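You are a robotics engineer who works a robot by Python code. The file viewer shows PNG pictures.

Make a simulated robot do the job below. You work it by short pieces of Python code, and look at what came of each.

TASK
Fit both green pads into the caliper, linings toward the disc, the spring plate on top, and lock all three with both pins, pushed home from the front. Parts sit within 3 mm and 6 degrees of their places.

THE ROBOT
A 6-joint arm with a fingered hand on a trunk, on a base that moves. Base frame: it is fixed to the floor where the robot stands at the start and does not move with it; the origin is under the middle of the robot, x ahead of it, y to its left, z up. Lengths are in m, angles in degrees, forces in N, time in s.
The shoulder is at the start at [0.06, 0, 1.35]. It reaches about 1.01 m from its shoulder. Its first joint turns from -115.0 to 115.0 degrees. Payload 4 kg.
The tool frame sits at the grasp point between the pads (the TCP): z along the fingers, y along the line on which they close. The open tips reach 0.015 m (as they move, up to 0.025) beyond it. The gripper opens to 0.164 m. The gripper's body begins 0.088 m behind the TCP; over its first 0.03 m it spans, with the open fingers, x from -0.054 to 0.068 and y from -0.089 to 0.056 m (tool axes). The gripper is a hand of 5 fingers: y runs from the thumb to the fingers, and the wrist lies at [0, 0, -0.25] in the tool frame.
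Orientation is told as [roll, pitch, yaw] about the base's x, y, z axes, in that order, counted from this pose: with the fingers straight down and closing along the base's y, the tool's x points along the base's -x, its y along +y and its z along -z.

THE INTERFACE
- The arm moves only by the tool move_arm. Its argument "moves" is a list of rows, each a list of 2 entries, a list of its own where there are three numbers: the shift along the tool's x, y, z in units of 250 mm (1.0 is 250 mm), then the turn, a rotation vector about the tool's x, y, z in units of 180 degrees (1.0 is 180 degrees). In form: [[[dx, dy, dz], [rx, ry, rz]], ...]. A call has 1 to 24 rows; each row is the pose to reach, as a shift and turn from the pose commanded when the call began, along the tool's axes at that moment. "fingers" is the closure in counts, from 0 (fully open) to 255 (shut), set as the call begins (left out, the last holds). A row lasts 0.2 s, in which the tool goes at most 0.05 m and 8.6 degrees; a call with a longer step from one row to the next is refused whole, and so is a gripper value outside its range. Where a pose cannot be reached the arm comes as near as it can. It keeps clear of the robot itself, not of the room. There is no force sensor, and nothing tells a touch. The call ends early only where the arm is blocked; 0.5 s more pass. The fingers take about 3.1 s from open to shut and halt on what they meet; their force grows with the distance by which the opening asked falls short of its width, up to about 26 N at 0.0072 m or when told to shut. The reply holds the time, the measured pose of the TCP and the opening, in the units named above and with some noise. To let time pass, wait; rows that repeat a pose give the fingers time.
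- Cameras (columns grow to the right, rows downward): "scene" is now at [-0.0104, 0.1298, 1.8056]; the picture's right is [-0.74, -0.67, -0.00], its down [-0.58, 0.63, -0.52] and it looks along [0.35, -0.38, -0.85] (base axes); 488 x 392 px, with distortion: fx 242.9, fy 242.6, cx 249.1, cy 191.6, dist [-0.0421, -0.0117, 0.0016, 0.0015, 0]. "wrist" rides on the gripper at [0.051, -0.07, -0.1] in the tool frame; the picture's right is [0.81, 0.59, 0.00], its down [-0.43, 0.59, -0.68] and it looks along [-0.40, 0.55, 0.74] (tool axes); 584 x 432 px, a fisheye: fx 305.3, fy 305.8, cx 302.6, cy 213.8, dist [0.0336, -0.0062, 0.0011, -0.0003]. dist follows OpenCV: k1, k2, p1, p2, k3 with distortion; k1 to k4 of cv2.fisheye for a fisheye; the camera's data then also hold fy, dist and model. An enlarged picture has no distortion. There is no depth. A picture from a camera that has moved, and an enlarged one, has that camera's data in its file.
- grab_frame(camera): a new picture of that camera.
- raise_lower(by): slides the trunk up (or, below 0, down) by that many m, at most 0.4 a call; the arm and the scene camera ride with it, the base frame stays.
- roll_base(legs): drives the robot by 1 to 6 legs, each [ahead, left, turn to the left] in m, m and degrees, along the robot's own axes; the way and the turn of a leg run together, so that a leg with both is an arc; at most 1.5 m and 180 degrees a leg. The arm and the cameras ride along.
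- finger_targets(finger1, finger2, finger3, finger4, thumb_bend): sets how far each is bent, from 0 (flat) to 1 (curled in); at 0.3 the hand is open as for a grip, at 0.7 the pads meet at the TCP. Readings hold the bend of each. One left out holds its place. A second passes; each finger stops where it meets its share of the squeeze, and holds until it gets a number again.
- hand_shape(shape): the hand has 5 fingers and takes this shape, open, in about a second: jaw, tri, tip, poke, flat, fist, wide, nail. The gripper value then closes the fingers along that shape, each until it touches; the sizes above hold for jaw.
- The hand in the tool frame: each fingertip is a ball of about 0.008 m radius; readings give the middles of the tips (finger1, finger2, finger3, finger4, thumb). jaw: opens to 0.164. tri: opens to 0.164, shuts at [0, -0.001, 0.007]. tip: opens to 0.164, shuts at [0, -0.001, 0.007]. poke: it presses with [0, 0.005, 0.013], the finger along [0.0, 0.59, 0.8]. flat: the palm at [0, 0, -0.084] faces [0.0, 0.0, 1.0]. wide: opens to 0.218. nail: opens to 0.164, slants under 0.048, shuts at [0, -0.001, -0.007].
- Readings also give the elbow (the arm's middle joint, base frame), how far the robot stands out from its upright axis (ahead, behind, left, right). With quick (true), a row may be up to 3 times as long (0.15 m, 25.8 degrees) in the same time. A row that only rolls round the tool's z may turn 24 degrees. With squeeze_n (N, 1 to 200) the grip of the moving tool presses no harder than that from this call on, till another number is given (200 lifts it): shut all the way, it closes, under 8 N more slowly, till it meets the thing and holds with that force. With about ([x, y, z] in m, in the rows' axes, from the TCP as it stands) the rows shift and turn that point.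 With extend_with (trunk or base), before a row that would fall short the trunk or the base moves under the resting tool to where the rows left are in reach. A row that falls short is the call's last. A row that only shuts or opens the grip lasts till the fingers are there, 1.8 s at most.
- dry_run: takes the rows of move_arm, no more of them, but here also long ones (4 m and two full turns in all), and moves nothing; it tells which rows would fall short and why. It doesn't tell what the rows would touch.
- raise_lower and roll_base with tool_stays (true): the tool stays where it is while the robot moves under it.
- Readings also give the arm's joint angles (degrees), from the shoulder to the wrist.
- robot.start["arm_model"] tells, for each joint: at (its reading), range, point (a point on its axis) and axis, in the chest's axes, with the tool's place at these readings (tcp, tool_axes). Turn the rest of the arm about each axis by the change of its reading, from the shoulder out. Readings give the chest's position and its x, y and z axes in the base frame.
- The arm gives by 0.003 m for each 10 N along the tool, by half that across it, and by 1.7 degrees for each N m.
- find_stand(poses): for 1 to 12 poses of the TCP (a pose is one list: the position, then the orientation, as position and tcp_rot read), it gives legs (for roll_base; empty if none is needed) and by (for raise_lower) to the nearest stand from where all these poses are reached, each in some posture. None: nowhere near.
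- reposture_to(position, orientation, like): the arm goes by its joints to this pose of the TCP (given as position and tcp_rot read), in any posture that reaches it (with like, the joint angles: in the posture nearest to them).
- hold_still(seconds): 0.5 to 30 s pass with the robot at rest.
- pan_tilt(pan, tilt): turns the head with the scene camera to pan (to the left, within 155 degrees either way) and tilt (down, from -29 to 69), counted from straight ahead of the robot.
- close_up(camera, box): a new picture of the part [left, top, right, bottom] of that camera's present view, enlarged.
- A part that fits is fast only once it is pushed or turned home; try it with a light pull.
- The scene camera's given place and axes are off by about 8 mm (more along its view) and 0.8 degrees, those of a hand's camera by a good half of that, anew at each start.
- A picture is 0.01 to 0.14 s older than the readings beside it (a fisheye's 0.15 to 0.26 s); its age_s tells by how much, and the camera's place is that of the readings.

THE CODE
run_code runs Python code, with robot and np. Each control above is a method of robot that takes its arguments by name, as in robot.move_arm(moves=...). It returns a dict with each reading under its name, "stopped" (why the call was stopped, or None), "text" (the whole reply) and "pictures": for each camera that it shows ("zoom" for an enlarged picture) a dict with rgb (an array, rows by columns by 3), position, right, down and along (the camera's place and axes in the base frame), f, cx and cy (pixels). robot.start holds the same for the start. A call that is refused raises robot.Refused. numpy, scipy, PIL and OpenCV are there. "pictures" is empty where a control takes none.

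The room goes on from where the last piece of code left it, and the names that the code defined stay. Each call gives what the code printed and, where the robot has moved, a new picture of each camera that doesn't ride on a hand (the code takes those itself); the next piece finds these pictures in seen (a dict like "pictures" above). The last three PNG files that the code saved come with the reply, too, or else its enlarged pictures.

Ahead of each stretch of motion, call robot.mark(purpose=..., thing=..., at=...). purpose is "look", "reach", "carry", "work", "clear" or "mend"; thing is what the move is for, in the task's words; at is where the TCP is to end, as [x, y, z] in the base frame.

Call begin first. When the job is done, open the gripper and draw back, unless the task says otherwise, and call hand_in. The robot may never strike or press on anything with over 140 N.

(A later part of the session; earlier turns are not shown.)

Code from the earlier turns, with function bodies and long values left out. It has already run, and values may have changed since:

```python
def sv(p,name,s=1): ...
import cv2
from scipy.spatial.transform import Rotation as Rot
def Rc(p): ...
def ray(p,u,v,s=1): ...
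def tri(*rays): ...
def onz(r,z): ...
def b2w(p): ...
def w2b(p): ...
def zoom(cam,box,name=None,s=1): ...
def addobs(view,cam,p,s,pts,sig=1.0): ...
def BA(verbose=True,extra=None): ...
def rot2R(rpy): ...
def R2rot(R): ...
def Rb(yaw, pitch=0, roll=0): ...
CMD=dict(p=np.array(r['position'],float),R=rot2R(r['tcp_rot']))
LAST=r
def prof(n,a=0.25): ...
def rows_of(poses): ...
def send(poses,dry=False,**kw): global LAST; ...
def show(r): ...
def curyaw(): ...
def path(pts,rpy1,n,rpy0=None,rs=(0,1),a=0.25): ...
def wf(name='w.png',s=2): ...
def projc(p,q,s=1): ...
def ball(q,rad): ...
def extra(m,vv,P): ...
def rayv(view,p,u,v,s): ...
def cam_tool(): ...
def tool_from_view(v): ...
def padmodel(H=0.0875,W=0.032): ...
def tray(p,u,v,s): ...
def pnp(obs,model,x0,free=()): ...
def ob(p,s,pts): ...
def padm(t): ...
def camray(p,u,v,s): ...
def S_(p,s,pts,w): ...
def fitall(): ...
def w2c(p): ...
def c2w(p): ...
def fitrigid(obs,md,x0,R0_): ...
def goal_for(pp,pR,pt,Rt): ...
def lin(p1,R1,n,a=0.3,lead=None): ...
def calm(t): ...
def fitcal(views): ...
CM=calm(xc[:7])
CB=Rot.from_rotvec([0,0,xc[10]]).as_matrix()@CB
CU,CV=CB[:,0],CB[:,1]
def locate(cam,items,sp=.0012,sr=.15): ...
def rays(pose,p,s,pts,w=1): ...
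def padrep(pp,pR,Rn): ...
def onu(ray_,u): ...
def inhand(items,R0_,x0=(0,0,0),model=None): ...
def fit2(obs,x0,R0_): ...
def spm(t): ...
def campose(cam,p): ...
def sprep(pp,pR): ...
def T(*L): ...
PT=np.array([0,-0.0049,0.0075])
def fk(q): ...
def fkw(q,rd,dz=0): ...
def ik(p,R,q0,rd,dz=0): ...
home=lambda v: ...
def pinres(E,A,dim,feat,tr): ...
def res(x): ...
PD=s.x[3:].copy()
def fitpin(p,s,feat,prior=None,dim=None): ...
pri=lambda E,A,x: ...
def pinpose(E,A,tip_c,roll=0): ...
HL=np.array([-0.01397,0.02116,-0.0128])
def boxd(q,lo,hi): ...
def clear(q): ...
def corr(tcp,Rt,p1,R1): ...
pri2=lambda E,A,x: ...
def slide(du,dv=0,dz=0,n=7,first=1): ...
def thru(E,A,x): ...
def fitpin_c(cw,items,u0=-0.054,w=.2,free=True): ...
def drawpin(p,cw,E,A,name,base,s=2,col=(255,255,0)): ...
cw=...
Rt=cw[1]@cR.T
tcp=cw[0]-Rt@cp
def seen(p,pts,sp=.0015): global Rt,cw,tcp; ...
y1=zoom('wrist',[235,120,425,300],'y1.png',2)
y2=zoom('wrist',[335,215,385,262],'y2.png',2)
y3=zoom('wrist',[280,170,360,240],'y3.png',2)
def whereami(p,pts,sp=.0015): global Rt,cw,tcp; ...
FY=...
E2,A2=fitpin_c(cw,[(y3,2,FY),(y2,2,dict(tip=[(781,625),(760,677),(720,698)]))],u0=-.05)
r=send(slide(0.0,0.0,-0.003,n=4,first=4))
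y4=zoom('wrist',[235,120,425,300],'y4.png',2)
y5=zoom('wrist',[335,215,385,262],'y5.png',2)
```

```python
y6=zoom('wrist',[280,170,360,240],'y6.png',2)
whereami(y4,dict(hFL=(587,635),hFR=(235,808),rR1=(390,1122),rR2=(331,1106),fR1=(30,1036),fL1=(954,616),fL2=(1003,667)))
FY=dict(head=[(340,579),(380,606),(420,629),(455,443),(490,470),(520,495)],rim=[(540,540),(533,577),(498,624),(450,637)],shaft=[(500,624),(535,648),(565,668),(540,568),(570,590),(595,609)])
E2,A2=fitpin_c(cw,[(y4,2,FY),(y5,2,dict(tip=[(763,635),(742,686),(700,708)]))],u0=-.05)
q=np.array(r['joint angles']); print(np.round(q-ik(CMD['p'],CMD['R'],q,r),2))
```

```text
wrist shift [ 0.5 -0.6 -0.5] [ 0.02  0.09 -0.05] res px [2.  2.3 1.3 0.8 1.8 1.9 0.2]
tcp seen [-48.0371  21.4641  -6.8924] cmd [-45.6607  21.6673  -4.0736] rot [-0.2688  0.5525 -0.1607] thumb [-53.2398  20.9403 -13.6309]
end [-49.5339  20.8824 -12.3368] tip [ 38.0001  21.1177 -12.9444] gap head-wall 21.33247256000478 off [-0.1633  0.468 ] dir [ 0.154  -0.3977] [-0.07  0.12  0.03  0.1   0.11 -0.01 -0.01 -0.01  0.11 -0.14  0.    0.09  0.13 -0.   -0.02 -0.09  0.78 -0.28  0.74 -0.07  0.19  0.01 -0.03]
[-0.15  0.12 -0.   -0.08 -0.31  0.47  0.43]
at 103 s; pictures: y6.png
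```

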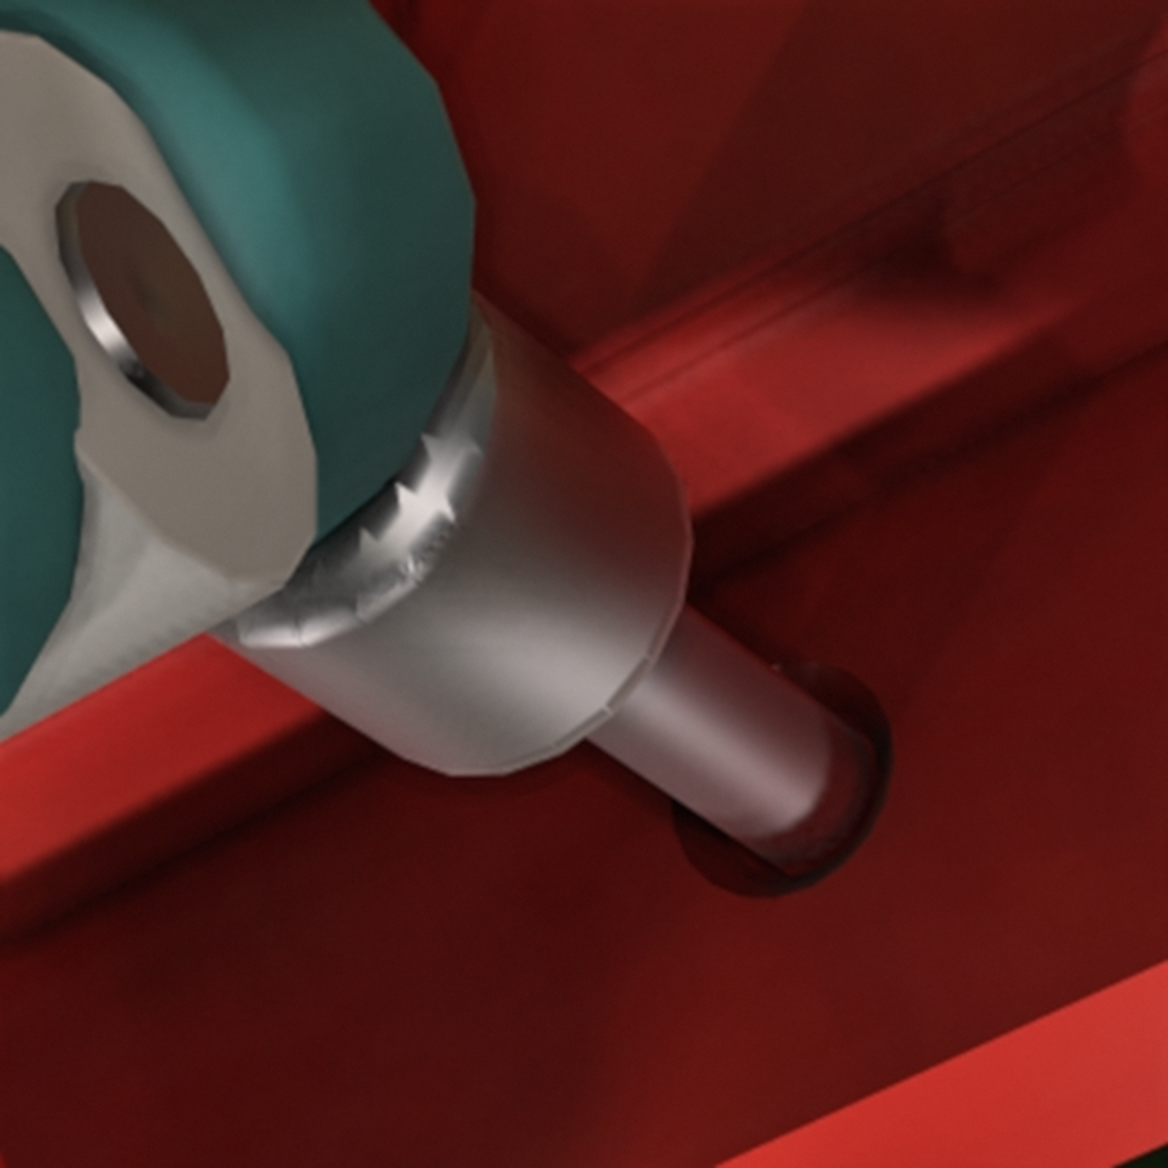

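```python
r=send(slide(0.008,0.0002,0.0,n=6,first=4)); print(r['fingertips'],r['bend'])
y7=zoom('wrist',[235,120,425,300],'y7.png',2)
y8=zoom('wrist',[325,215,385,268],'y8.png',2)
```

```text
t 104.7 stopped None pos_b [ 0.7612 -0.0759  1.0002] err mm [-1.7  0.6 -0.2] rot err [-0.18  0.28 -0.05] grip 0.0277 joints [-12.8, 17.2, 0.0, 105.8, -6.2, 38.6, 16.0] chest [0.0622, -0.2246, 1.0976]
[[0.0434, -0.0136, 0.0065], [0.0658, 0.0906, -0.0076], [-0.0686, 0.0957, -0.0109], [-0.0431, -0.0141, 0.0058], [-0.0006, -0.0122, 0.0075]] [0.52, 0.11, 0.0, 0.52, 0.68]
at 105 s; pictures: scene, y7.png, y8.png
```

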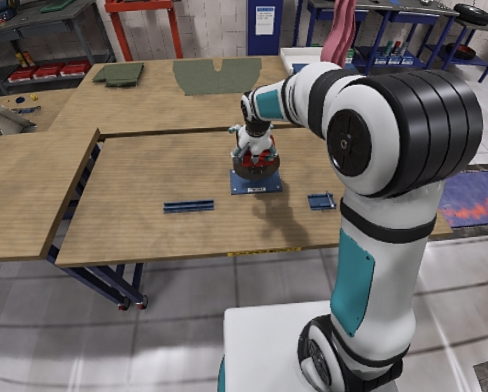

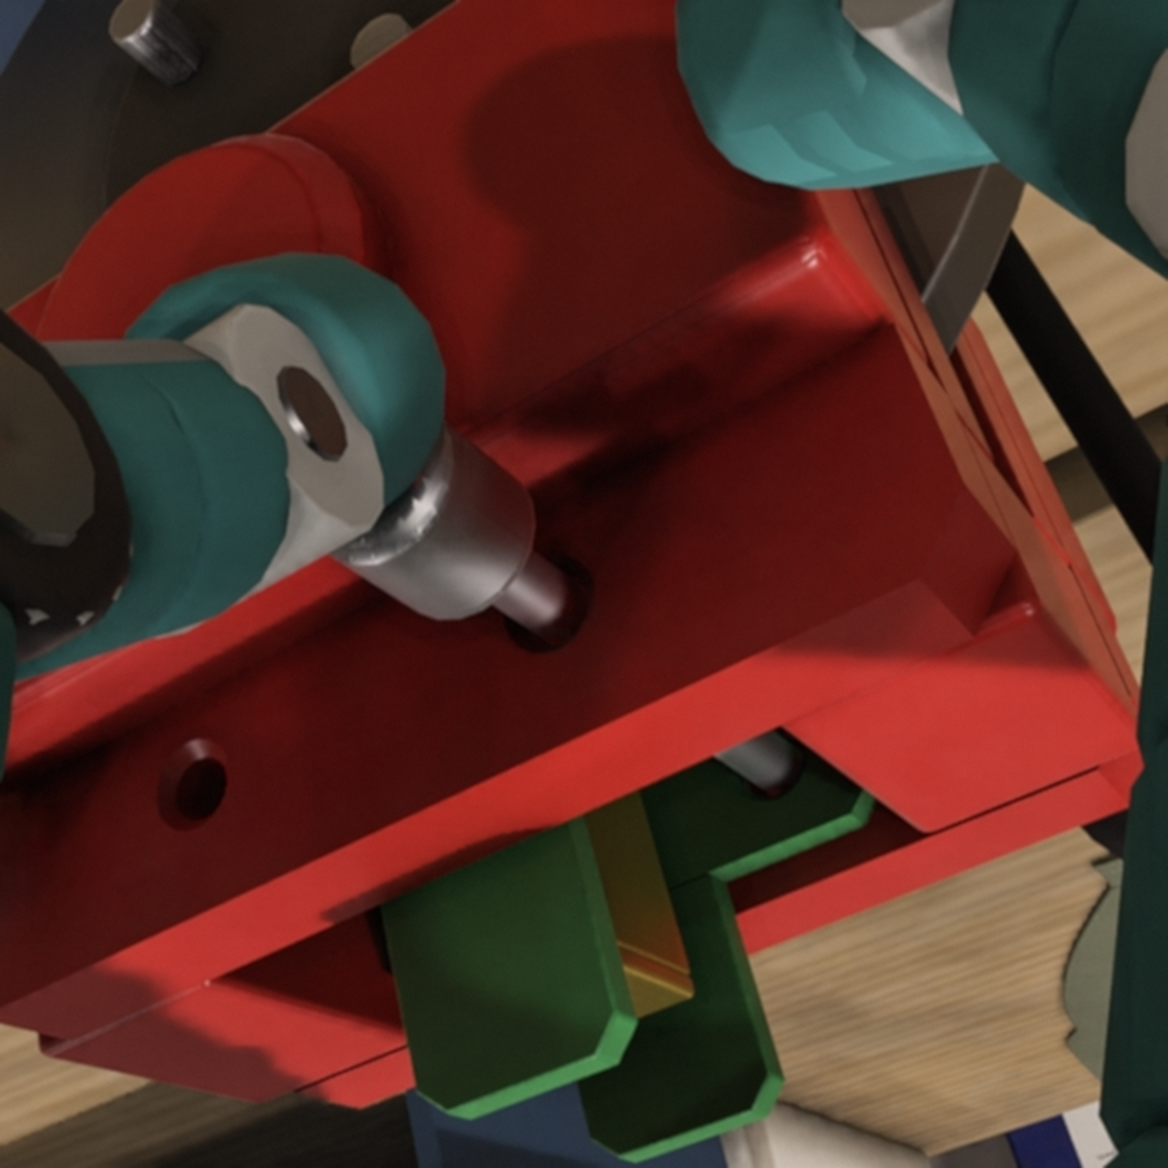

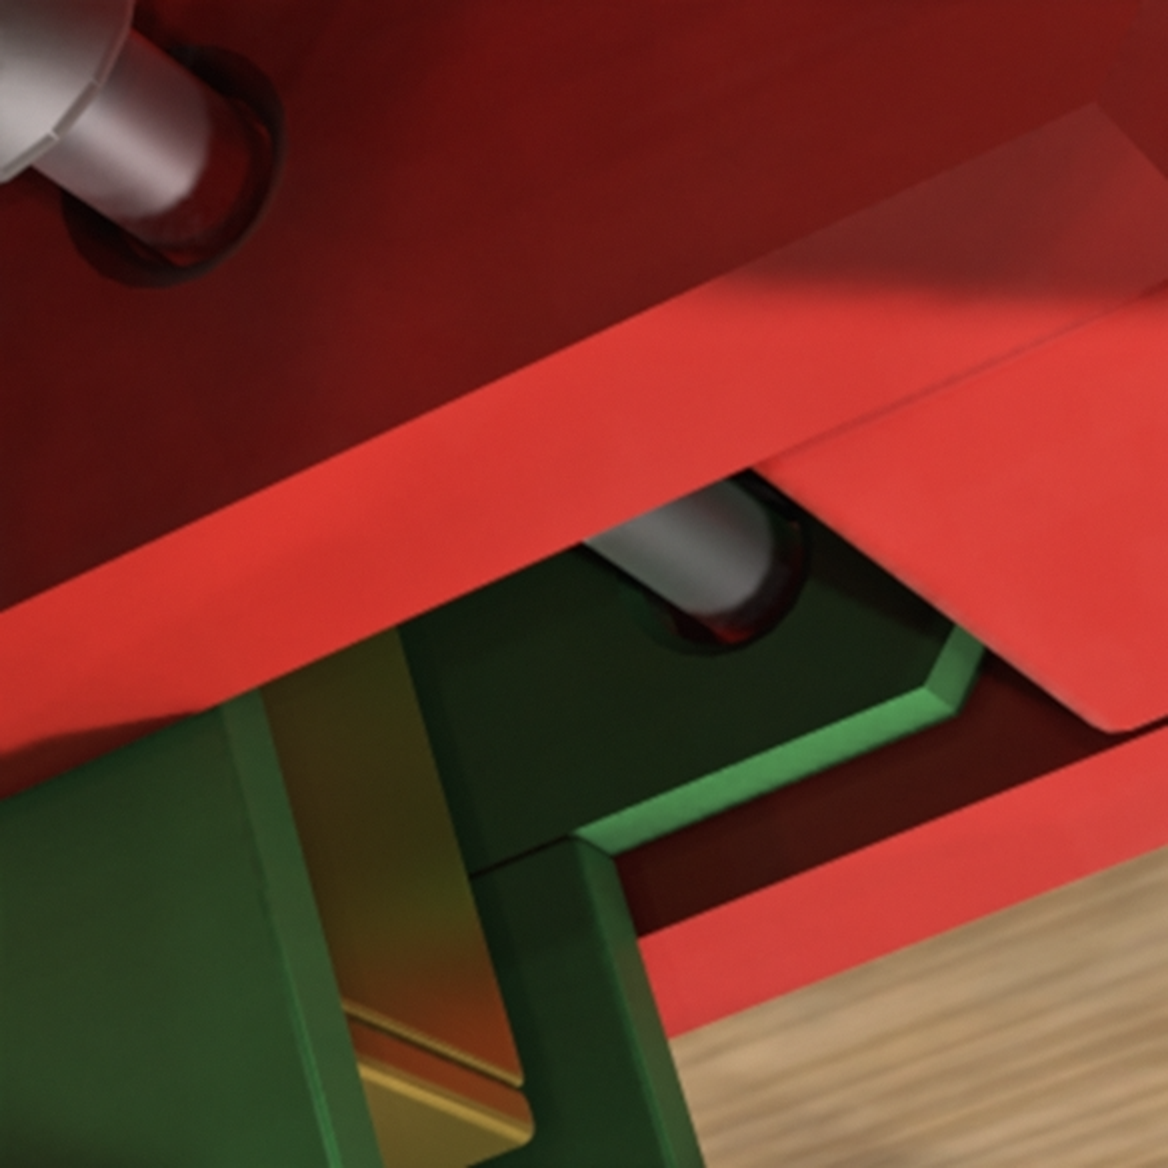

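```python
whereami(y7,dict(hFL=(549,603),hFR=(193,785),rR1=(360,1109),rR2=(296,1092),fL1=(920,579),fL2=(973,637)))
FY=dict(head=[(345,566),(380,589),(420,612),(455,434),(490,460),(515,479)],rim=[(535,522),(528,560),(490,608),(448,620)],shaft=[(492,608),(515,624),(538,553),(555,566)])
E2,A2=fitpin_c(cw,[(y7,2,FY)],u0=-.043)
gap=-.01397-w2c(E2+A2*PD[1])[0]
if .010<gap<.02:
    r=send(slide(gap+0.003,0.0,0.0,n=9,first=4)+[(CMD['p']+CU*(gap+0.003),CMD['R'])]); print(r['fingertips'],r['bend'])
    y9=zoom('wrist',[235,120,425,300],'y9.png',2)
    y10=zoom('wrist',[280,170,350,240],'y10.png',2)
```

```text
wrist shift [-2.8  0.7 -1. ] [-0.1   0.14 -0.03] res px [1.9 1.4 1.  0.4 1.5 0.8]
tcp seen [-41.3591  21.6652  -6.0709] cmd [-37.6607  21.8673  -4.0736] rot [-0.3081  0.5621 -0.1031] thumb [-50.4863  21.0094 -17.1034]
end [-42.2538  20.6751 -13.8934] tip [ 45.256   22.0085 -12.1925] gap head-wall 14.056329082396589 off [ 0.0523 -0.1082] dir [0.873  1.1136] [-0.04  0.02 -0.15 -0.14 -0.04  0.01 -0.01  0.02  0.07 -0.14  0.14  0.17  0.14  0.11  0.02 -0.04  0.06  0.07]
t 107.2 stopped None pos_b [ 0.7758 -0.0766  0.9996] err mm [-4.2 -0.4 -0.8] rot err [-0.29  0.68 -0.05] grip 0.0278 joints [-12.5, 19.6, 0.0, 102.5, -5.9, 39.8, 15.4] chest [0.0621, -0.2239, 1.0986]
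[[0.0434, -0.0136, 0.0065], [0.0658, 0.0906, -0.0076], [-0.0686, 0.0957, -0.0109], [-0.0431, -0.0141, 0.0058], [-0.0001, -0.0113, 0.0068]] [0.52, 0.11, 0.0, 0.52, 0.69]
at 107 s; pictures: scene, y9.png, y10.png
```

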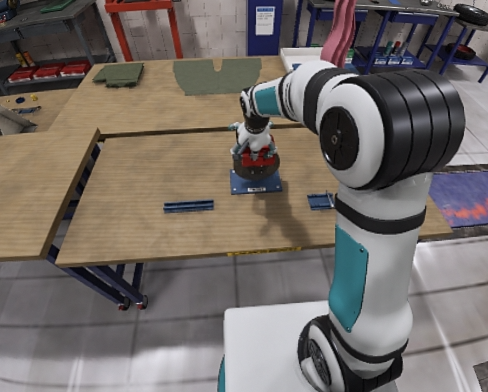

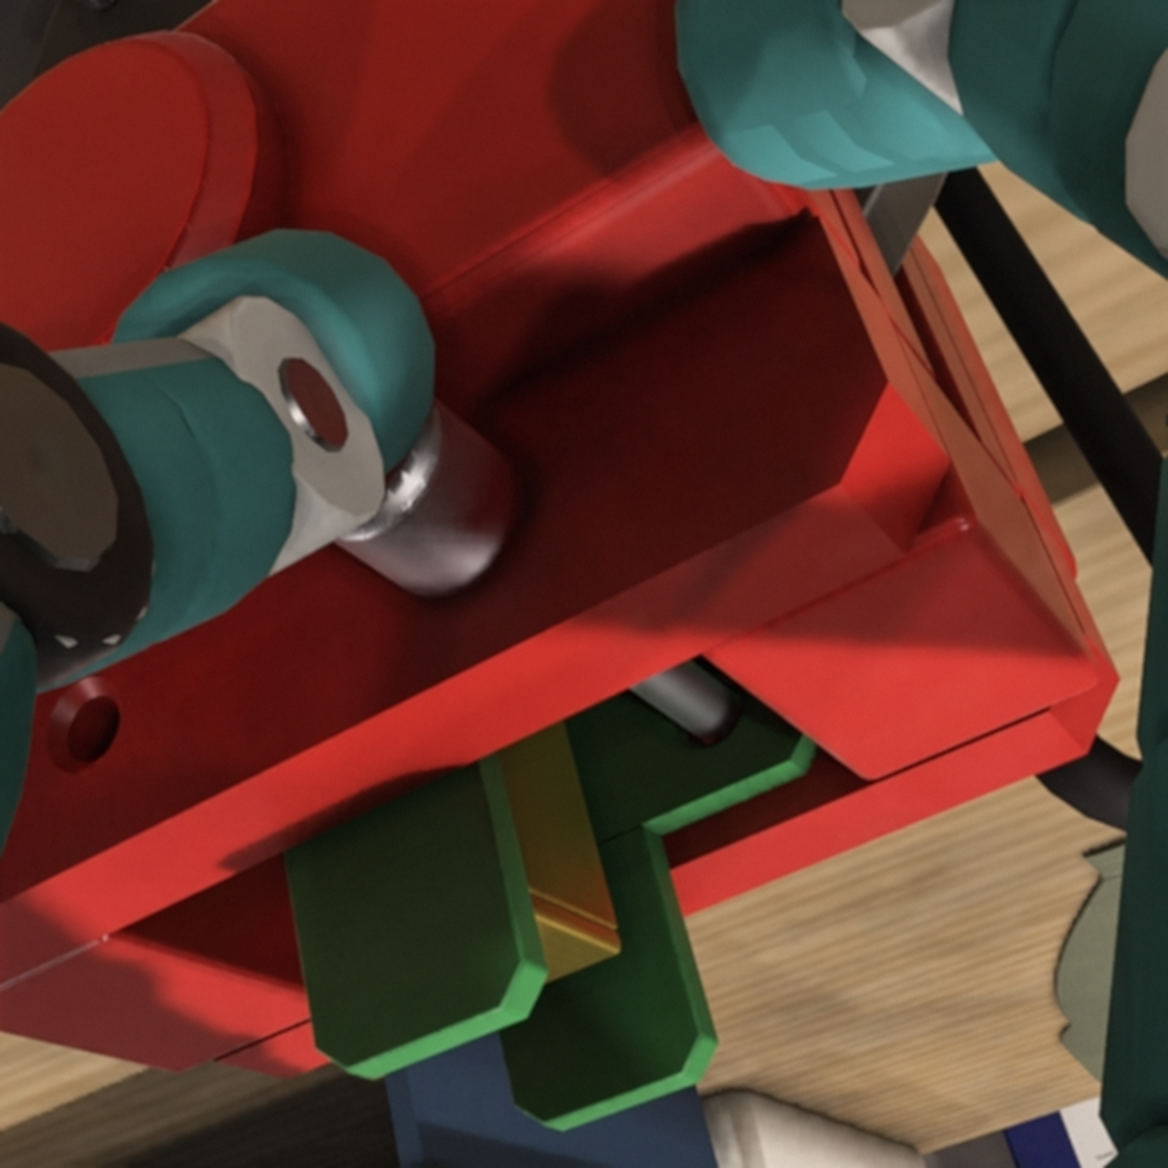

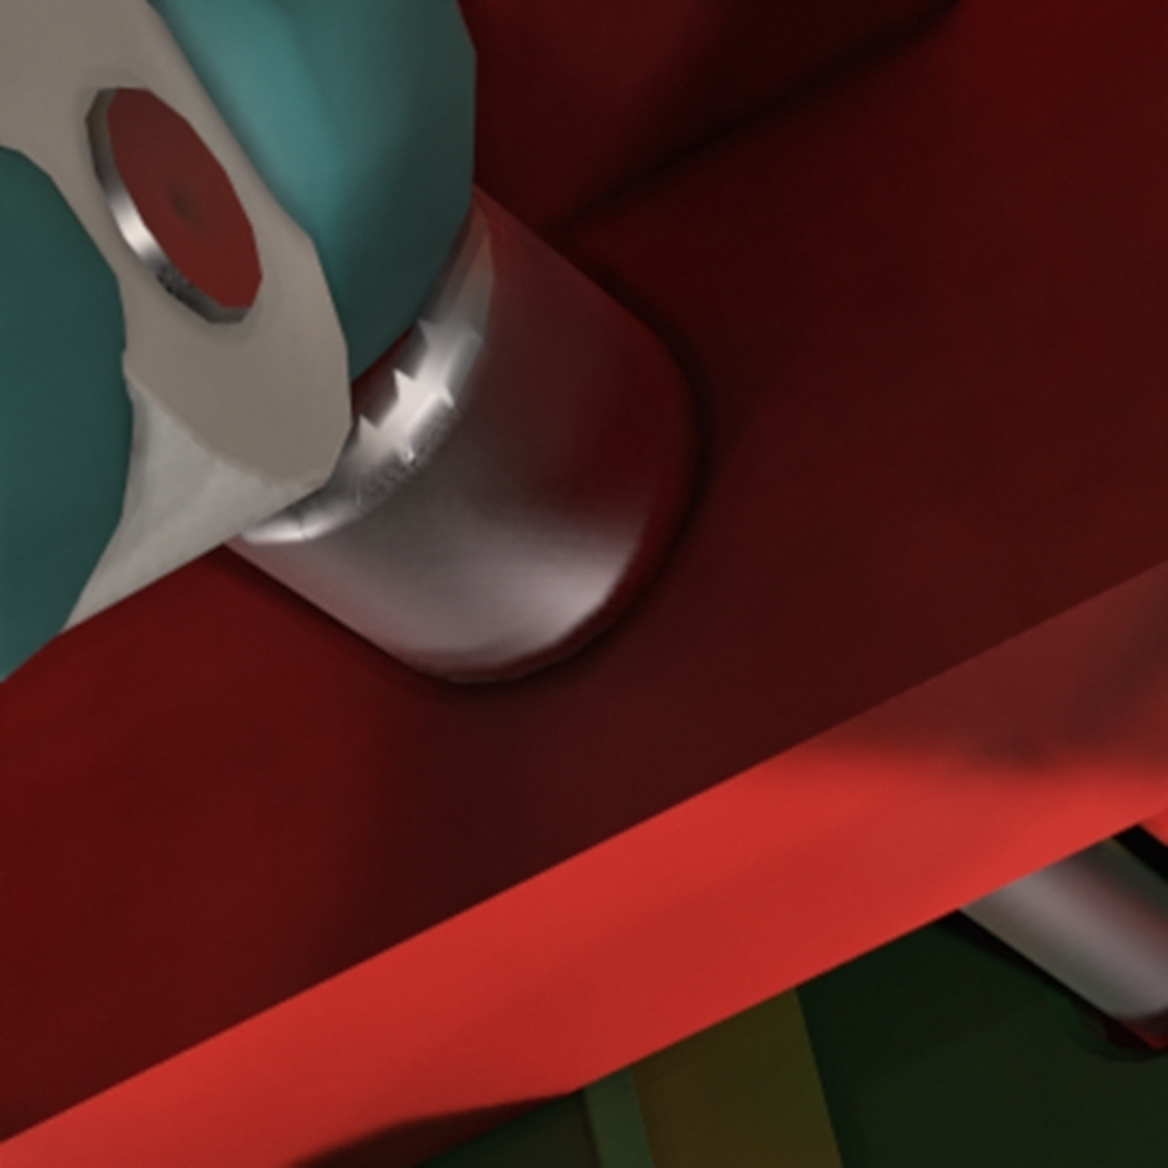

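```python
whereami(y9,dict(hFR=(84,725),rR1=(302,1074),rR2=(215,1059),fL1=(839,484),fL2=(905,553),fL0=(890,384),rL2=(1050,710),rL1=(1085,753),rL0=(1119,683)))
FY=dict(head=[(235,551),(320,608),(410,665),(480,190),(560,253),(645,322)],rim=[(697,440),(680,525),(600,632),(485,684)])
E2,A2=fitpin_c(cw,[(y10,2,FY)],u0=-.029,w=1)
drawpin(y10,cw,c2w(HL-[PD[1],0,0]),CU,'o.png','y10.png')
```

```text
wrist shift [-1.3  0.9  1.2] [-0.18 -0.05 -0.1 ] res px [0.7 7.1 0.9 1.3 0.4 0.9 0.8 0.6 0.6]
tcp seen [-26.1914  21.8     -4.217 ] cmd [-20.6043  21.8673  -4.0736] rot [-0.5058  0.6893 -0.146 ] thumb [-34.7157  21.6203 -14.2791]
end [-29.1242  21.4236 -13.2495] tip [ 58.4081  20.6854 -12.8289] gap head-wall 0.9230334235878837 off [ 0.077  -0.0432] dir [-0.4832  0.2753] [ 0.    0.01 -0.08  0.01  0.11  0.17  0.03  0.01 -0.05  0.03  0.15 -0.09 -0.16  0.09]
at 107 s; pictures: o.png
```

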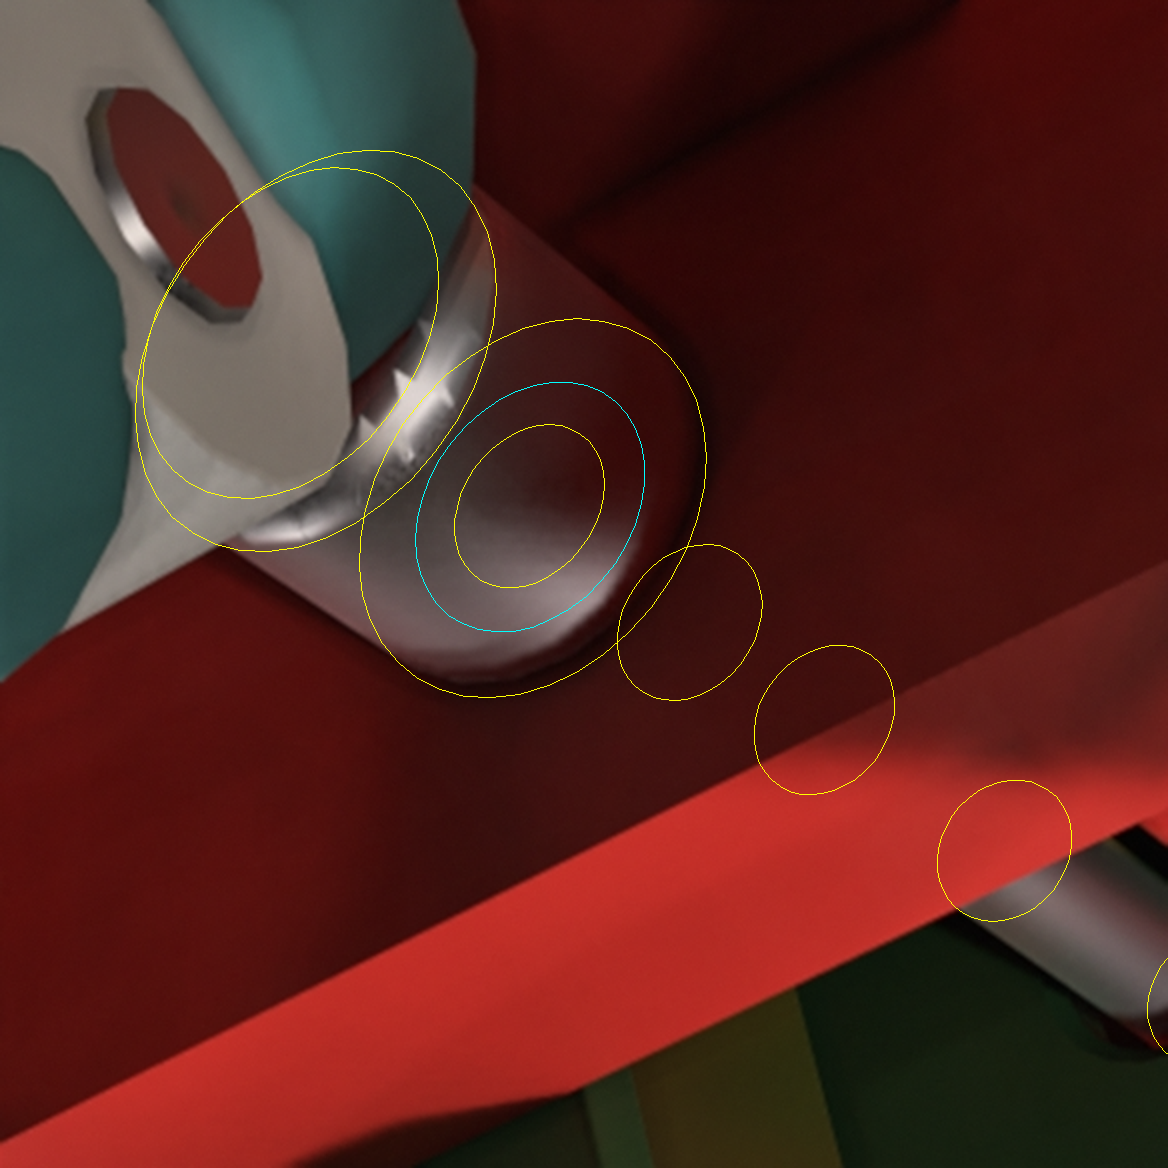

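```python
r=send(slide(0.0025,0.0,0.0,n=3)+[(CMD['p']+CU*0.0025,CMD['R'])]); print(r['fingertips'],r['bend'])
y11=zoom('wrist',[235,120,425,300],'y11.png',2)
y12=zoom('wrist',[280,170,350,240],'y12.png',2)
def track(a,b,pts,win=21):
    A_=cv2.cvtColor(a['rgb'],cv2.COLOR_RGB2GRAY);B_=cv2.cvtColor(b['rgb'],cv2.COLOR_RGB2GRAY)
    p0=(np.float32(list(pts.values()))+.5)/2-.5
    q,st_,e=cv2.calcOpticalFlowPyrLK(A_,B_,p0.reshape(-1,1,2),None,winSize=(win,win))
    return {k:tuple(((x+.5)*2-.5).round(1).tolist()) for k,x in zip(pts,q[:,0])}
C9=dict(hFR=(84,725),rR2=(215,1059),fL1=(839,484),fL2=(905,553),fL0=(890,384),rL2=(1050,710),rL1=(1085,753),rL0=(1119,683))
C11=track(y9,y11,C9);print(C11)
print(track(y10,y12,dict(a=(420,390),b=(485,684),c=(300,525))))
```

```text
t 108.5 stopped None pos_b [ 0.777  -0.0762  1.0009] err mm [-5.4 -0.   0.5] rot err [-0.29  0.68 -0.05] grip 0.0277 joints [-12.4, 19.8, 0.0, 102.1, -5.9, 40.0, 15.3] chest [0.0619, -0.2238, 1.0987]
[[0.0434, -0.0136, 0.0065], [0.0658, 0.0906, -0.0076], [-0.0686, 0.0957, -0.0109], [-0.0426, -0.0133, 0.0057], [-0.0003, -0.0125, 0.0072]] [0.52, 0.11, 0.0, 0.52, 0.68]
{'hFR': (77.9000015258789, 716.9000244140625), 'rR2': (210.1999969482422, 1055.9000244140625), 'fL1': (833.4000244140625, 475.1000061035156), 'fL2': (900.7999877929688, 545.2999877929688), 'fL0': (885.9000244140625, 373.8999938964844), 'rL2': (1046.800048828125, 703.7999877929688), 'rL1': (1082.9000244140625, 747.0), 'rL0': (1118.199951171875, 677.7000122070312)}
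{'a': (405.8999938964844, 372.5), 'b': (472.8999938964844, 668.0999755859375), 'c': (284.5, 508.5)}
at 108 s; pictures: scene, y11.png, y12.png
```

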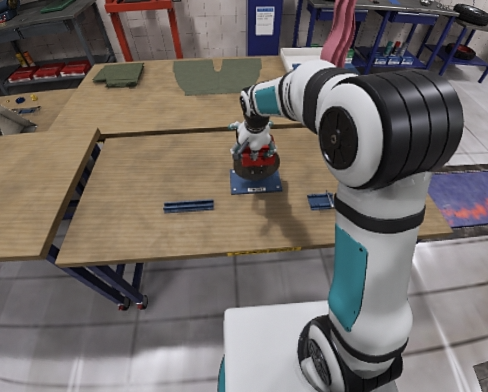

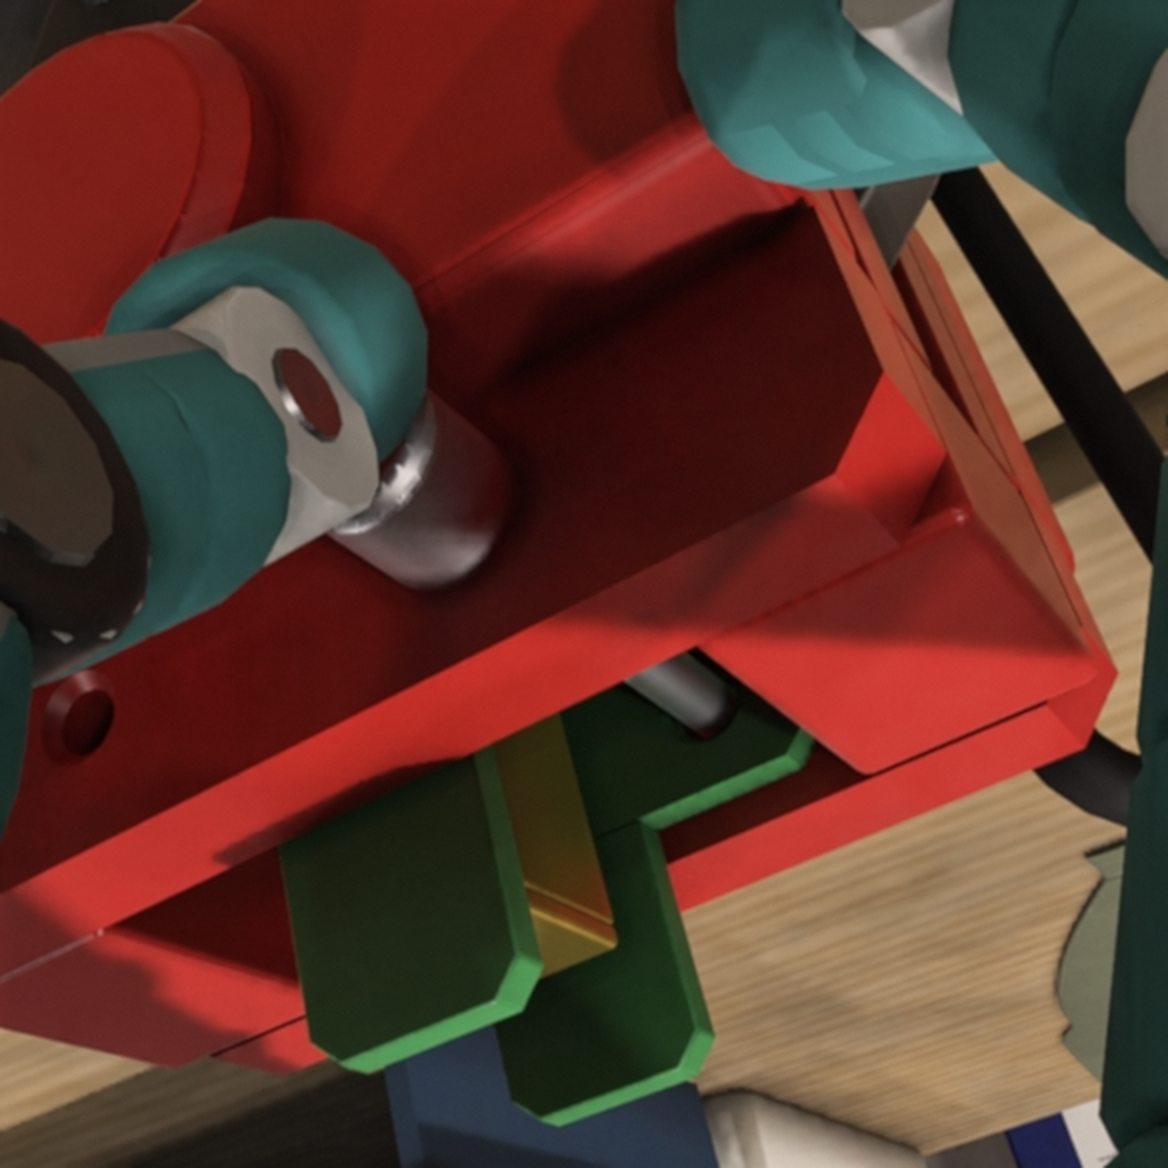

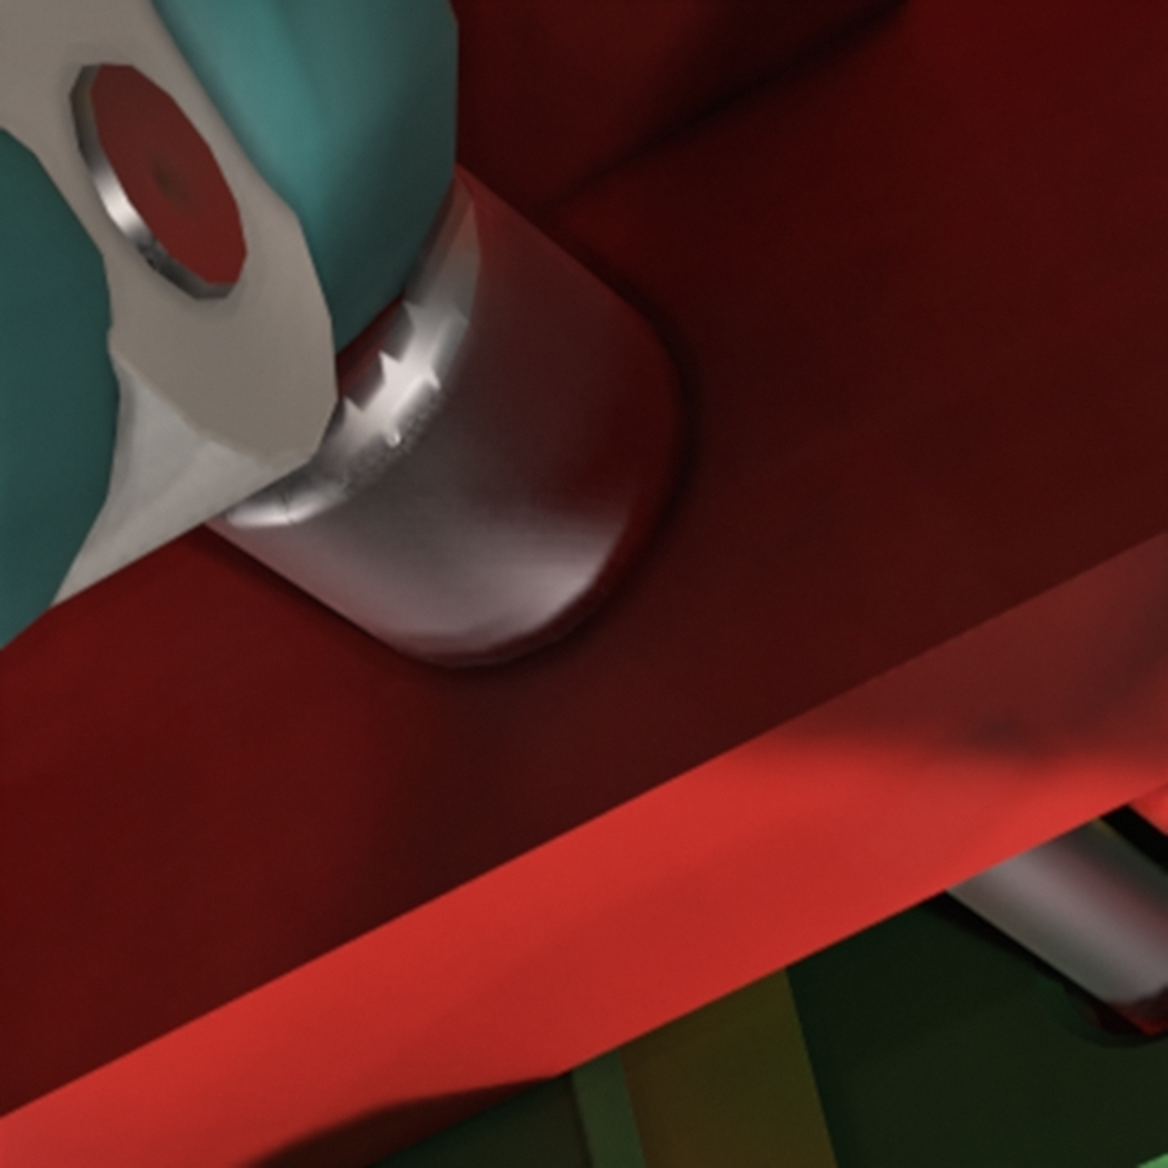

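```python
whereami(y11,C11)
FY=dict(head=[(215,530),(310,592),(400,650),(462,167),(550,236),(632,304)],rim=[(685,422),(667,508),(588,615),(472,668)])
E2,A2=fitpin_c(cw,[(y12,2,FY)],u0=-.029,w=1)
d=np.array([-.0228,.0215,-.003])-w2c(CMD['p'])
r=send(slide(d[0],d[1],d[2],n=3,first=3))
r=robot.finger_targets(thumb_bend=0.585,finger1=0.62,finger4=0.62); show(r); print(r['fingertips'],r['bend'])
y13=zoom('wrist',[235,120,425,300],'y13.png',2)
```

```text
wrist shift [-1.6  0.5 -0.3] [-0.12 -0.    0.01] res px [1.  0.4 1.8 0.3 1.1 0.9 0.6 0.7]
tcp seen [-24.9791  21.64    -3.9891] cmd [-18.1043  21.8673  -4.0736] rot [-0.5396  0.7735 -0.1202] thumb [-34.5274  21.2435 -14.7989]
end [-28.8353  21.3814 -13.2282] tip [ 58.6983  20.7723 -12.8725] gap head-wall 0.633923200686573 off [ 0.0695 -0.0395] dir [-0.3987  0.2329] [ 0.02 -0.02 -0.09 -0.01  0.11  0.14  0.02 -0.01 -0.04  0.05  0.14 -0.08 -0.13  0.08]
t 109.6 stopped None pos_b [ 0.7733 -0.0773  1.0022] err mm [-4.5 -0.7  0.7] rot err [-0.19  0.38 -0.05] grip 0.028 joints [-12.5, 19.0, 0.0, 103.0, -6.0, 39.6, 15.5] chest [0.0622, -0.2238, 1.0987]
t 110.7 stopped None pos_b [ 0.7766 -0.0758  1.0031] err mm [-1.2  0.8  1.6] rot err [ 0.12  0.19 -0.25] grip 0.027 joints [-12.4, 19.1, 0.0, 102.7, -5.5, 39.6, 15.4] chest [0.0621, -0.2246, 1.0996]
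[[0.0355, -0.0096, 0.0101], [0.0679, 0.0952, -0.0115], [-0.0686, 0.0957, -0.0109], [-0.0388, -0.0138, 0.0118], [0.0001, -0.0339, 0.0082]] [0.55, 0.0, 0.0, 0.53, 0.59]
at 111 s; pictures: scene, y13.png
```

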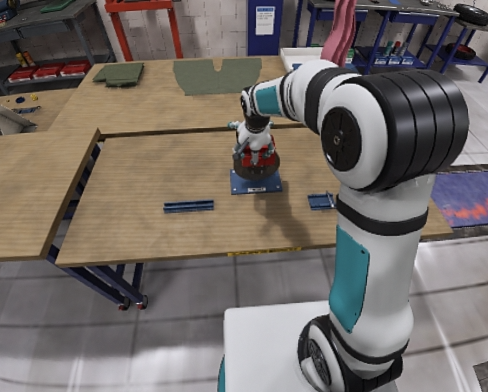

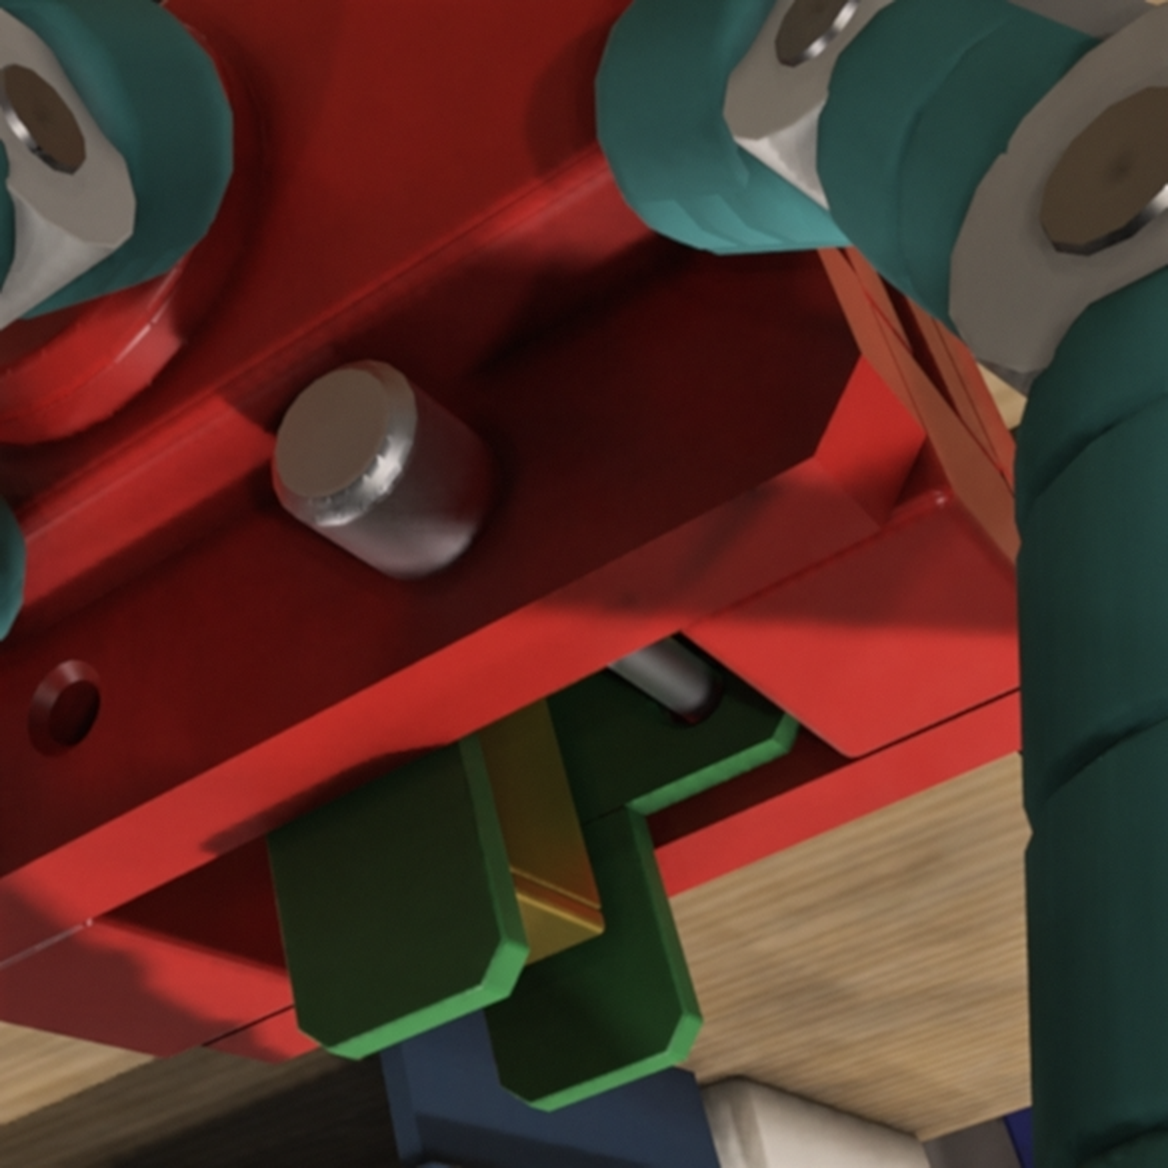

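```python
y14=zoom('wrist',[270,160,330,220],'y14.png',2)
C13=dict(hFR=(65,708),fL1=(814,457),fL2=(882,527),fL0=(863,356),rR2=(203,1047))
whereami(y13,C13)
FY=dict(end=[(330,433)],head=[(295,519),(340,548),(380,572),(405,378),(440,404),(470,428)],rim=[(494,480),(487,520),(450,564),(410,580)])
E2,A2=fitpin_c(cw,[(y13,2,FY)],u0=-.029,w=1)
print('pinch pt',w2c(tcp+Rt@PT)*1e3)
```

```text
wrist shift [ 0.1  0.7 -0.8] [-0.11  0.01  0.08] res px [1.  1.3 0.2 0.7 0.1]
tcp seen [-24.5291  22.5159  -2.4153] cmd [-22.8  21.5  -3. ] rot [-0.0431  0.4685 -0.1988] thumb [-53.94    22.6398 -21.1621]
end [-29.3297  21.0074 -12.8953] tip [ 58.2033  21.4278 -13.5526] gap head-wall 1.128409827759665 off [-0.0453  0.037 ] dir [ 0.2751 -0.4302] [-0.03 -0.21  0.17  0.11  0.17  0.1   0.05  0.15  0.12 -0.2  -0.04 -0.04  0.11 -0.09  0.07  0.09 -0.14]
pinch pt [-26.7331  22.5221 -11.0988]
at 111 s; pictures: y14.png
```

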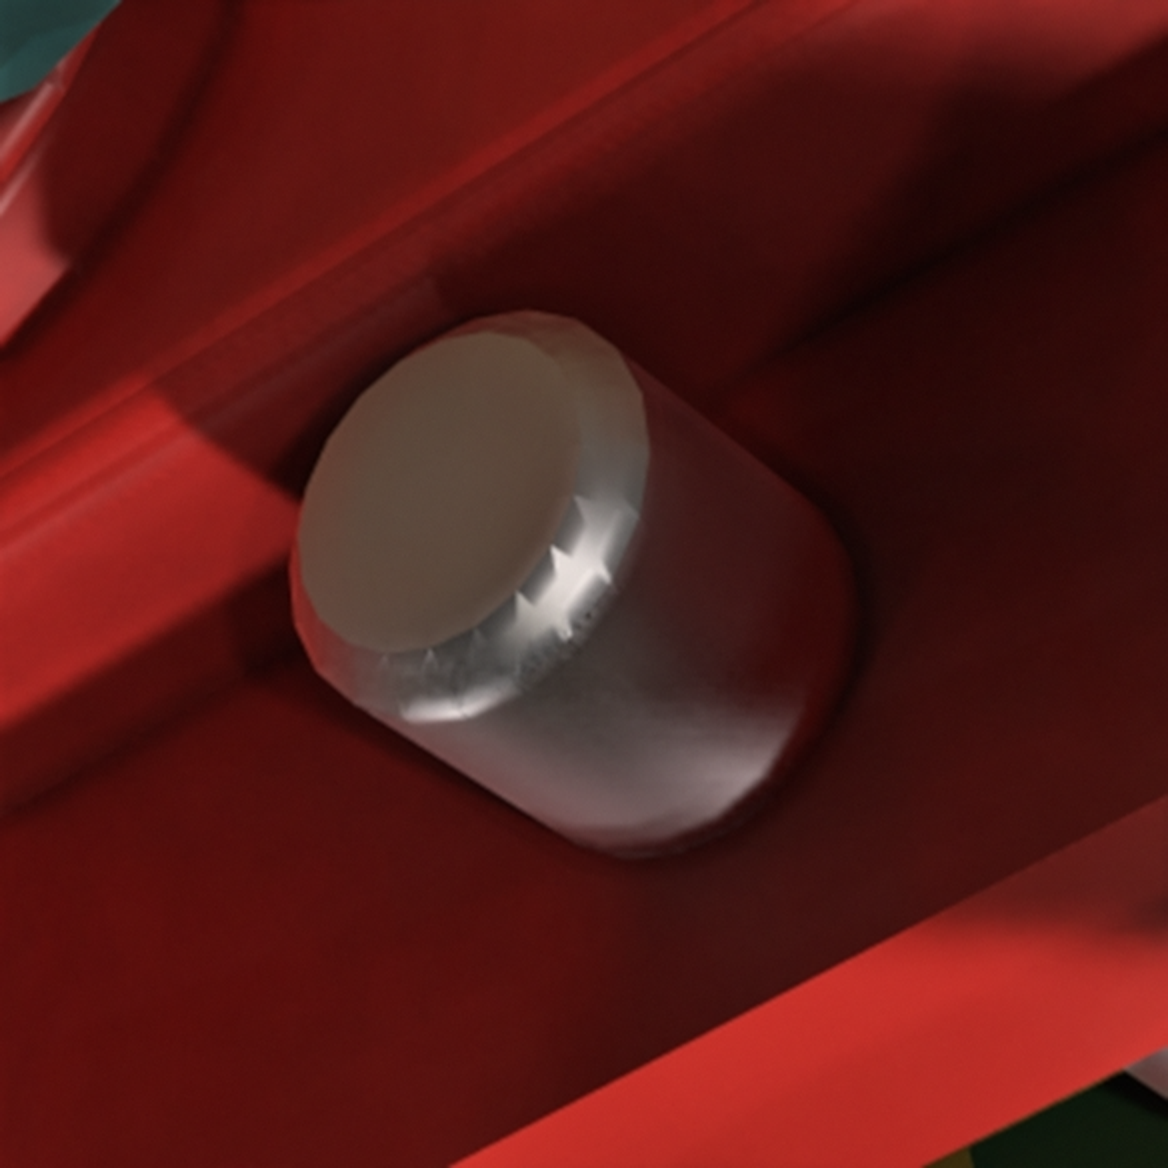

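```python
print(CM)
p=robot.grab_frame(camera='wrist')
from PIL import Image
Image.fromarray(p['pictures']['wrist']['rgb']).resize((1168,864)).save('w.png')
print(p['text'])
```

```text
{'fL1': array([-0.014 ,  0.0524,  0.    ]), 'fL2': array([0.    , 0.0524, 0.    ]), 'fR1': array([-0.014 , -0.0524,  0.    ]), 'fR2': array([ 0.    , -0.0524,  0.    ]), 'fL0': array([-0.014 ,  0.0581, -0.0058]), 'fR0': array([-0.014 , -0.0581, -0.0058]), 'rL2': array([0.0406, 0.0524, 0.    ]), 'rR2': array([ 0.0406, -0.0524,  0.    ]), 'rL1': array([0.0547, 0.0524, 0.    ]), 'rR1': array([ 0.0547, -0.0524,  0.    ]), 'rL0': array([ 0.0547,  0.0581, -0.0058]), 'rR0': array([ 0.0547, -0.0581, -0.0058]), 'hFL': array([-0.014 ,  0.0212, -0.0131]), 'hFR': array([-0.014 , -0.0212, -0.0131]), 'hBL': array([ 0.0406,  0.0212, -0.0128]), 'hBR': array([ 0.0406, -0.0212, -0.0128]), 'nip': array([-0.0212, -0.0481, -0.0077]), 'bFL': array([-0.018,  0.088, -0.213])}
taken
at 111 s; pictures: w.png
```

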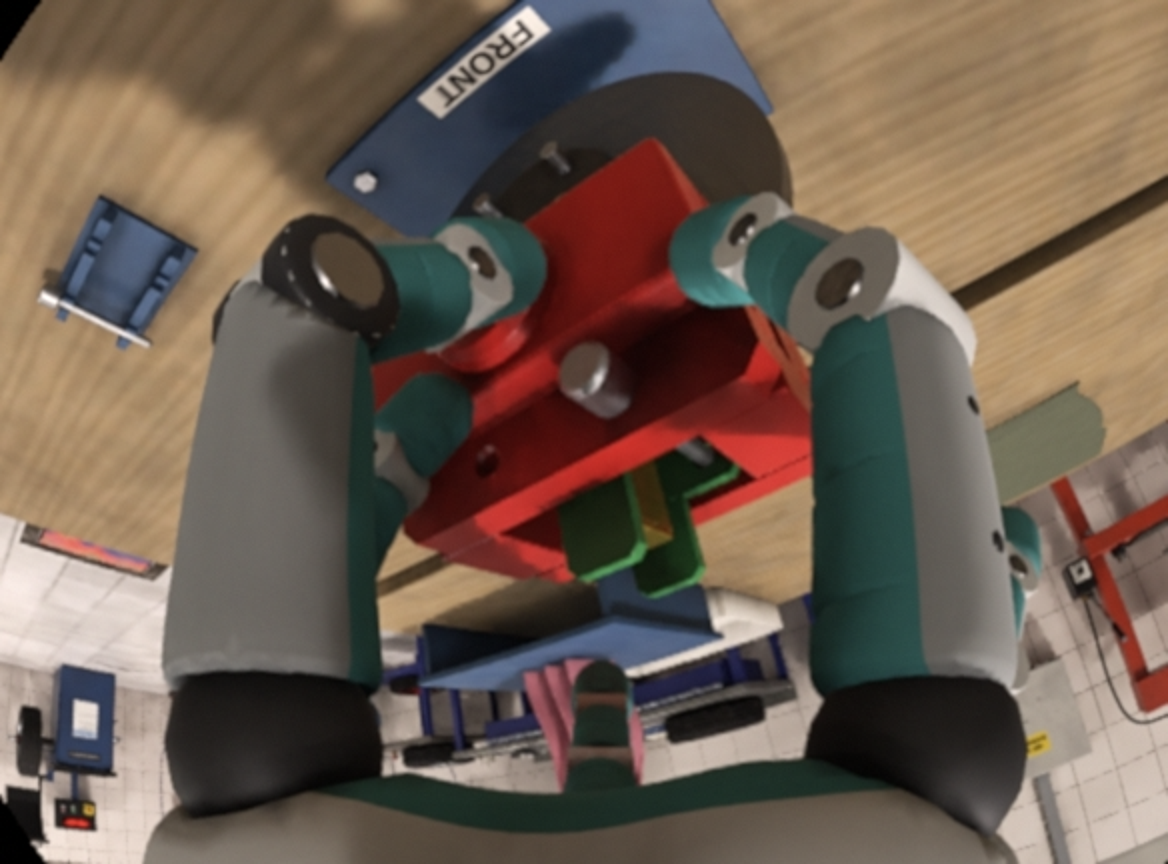

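```python
print(LAST['text'])
print(r['text'])
z=zoom('wrist',[200,90,400,290],'z.png',2)
print(z['rd'])
z2=zoom('scene',[200,130,300,230],'z2.png',2)
```

```text
t: 109.6
position: [0.7077, -0.3212, 1.0022]
tcp_rot: [19.0, -0.1, -107.4]
grip_width: 0.028
shape: fingers
bend: [0.52, 0.11, 0.0, 0.51, 0.7]
fingertips: [[0.0434, -0.0136, 0.0065], [0.0658, 0.0906, -0.0076], [-0.0686, 0.0957, -0.0109], [-0.0449, -0.0152, 0.0069], [0.0, -0.0086, 0.0079]]
joint angles: [-12.5, 19.0, 0.0, 103.0, -6.0, 39.6, 15.5]
elbow: [0.2686, -0.2583, 1.4179]
joints allow a turn about the tool's z of: [150.0, -180.0]
trunk travel left (down, up): [-0.625, 0.365]
robot x, y, heading: [0.0649, -0.2256, -18.2]
stands out: [0.745, 0.349, 0.308, 0.309]
chest position: [0.0622, -0.2238, 1.0987]
chest axes: [[0.949, -0.3152, 0.0], [0.3152, 0.949, -0.0013], [0.0004, 0.0012, 1.0]]
head pan, tilt: [-4.9, 52.0]
t: 110.7
position: [0.7113, -0.3208, 1.0031]
tcp_rot: [19.2, 0.2, -107.6]
grip_width: 0.027
shape: fingers
bend: [0.55, 0.0, 0.0, 0.53, 0.59]
fingertips: [[0.0355, -0.0096, 0.0101], [0.0679, 0.0952, -0.0115], [-0.0686, 0.0957, -0.0109], [-0.0388, -0.0138, 0.0118], [0.0001, -0.0339, 0.0082]]
joint angles: [-12.4, 19.1, 0.0, 102.7, -5.5, 39.6, 15.4]
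elbow: [0.2686, -0.2583, 1.4179]
trunk travel left (down, up): [-0.625, 0.365]
robot x, y, heading: [0.0649, -0.2255, -18.2]
stands out: [0.747, 0.349, 0.308, 0.309]
chest position: [0.0621, -0.2246, 1.0996]
chest axes: [[0.9491, -0.315, -0.0003], [0.315, 0.9491, -0.0015], [0.0008, 0.0013, 1.0]]
head pan, tilt: [-4.9, 52.0]
{'position': None, 'tcp_rot': None, 'fingertips': None, 'joint angles': None, 'chest position': None, 'chest axes': None}
at 111 s; pictures: z.png, z2.png
```

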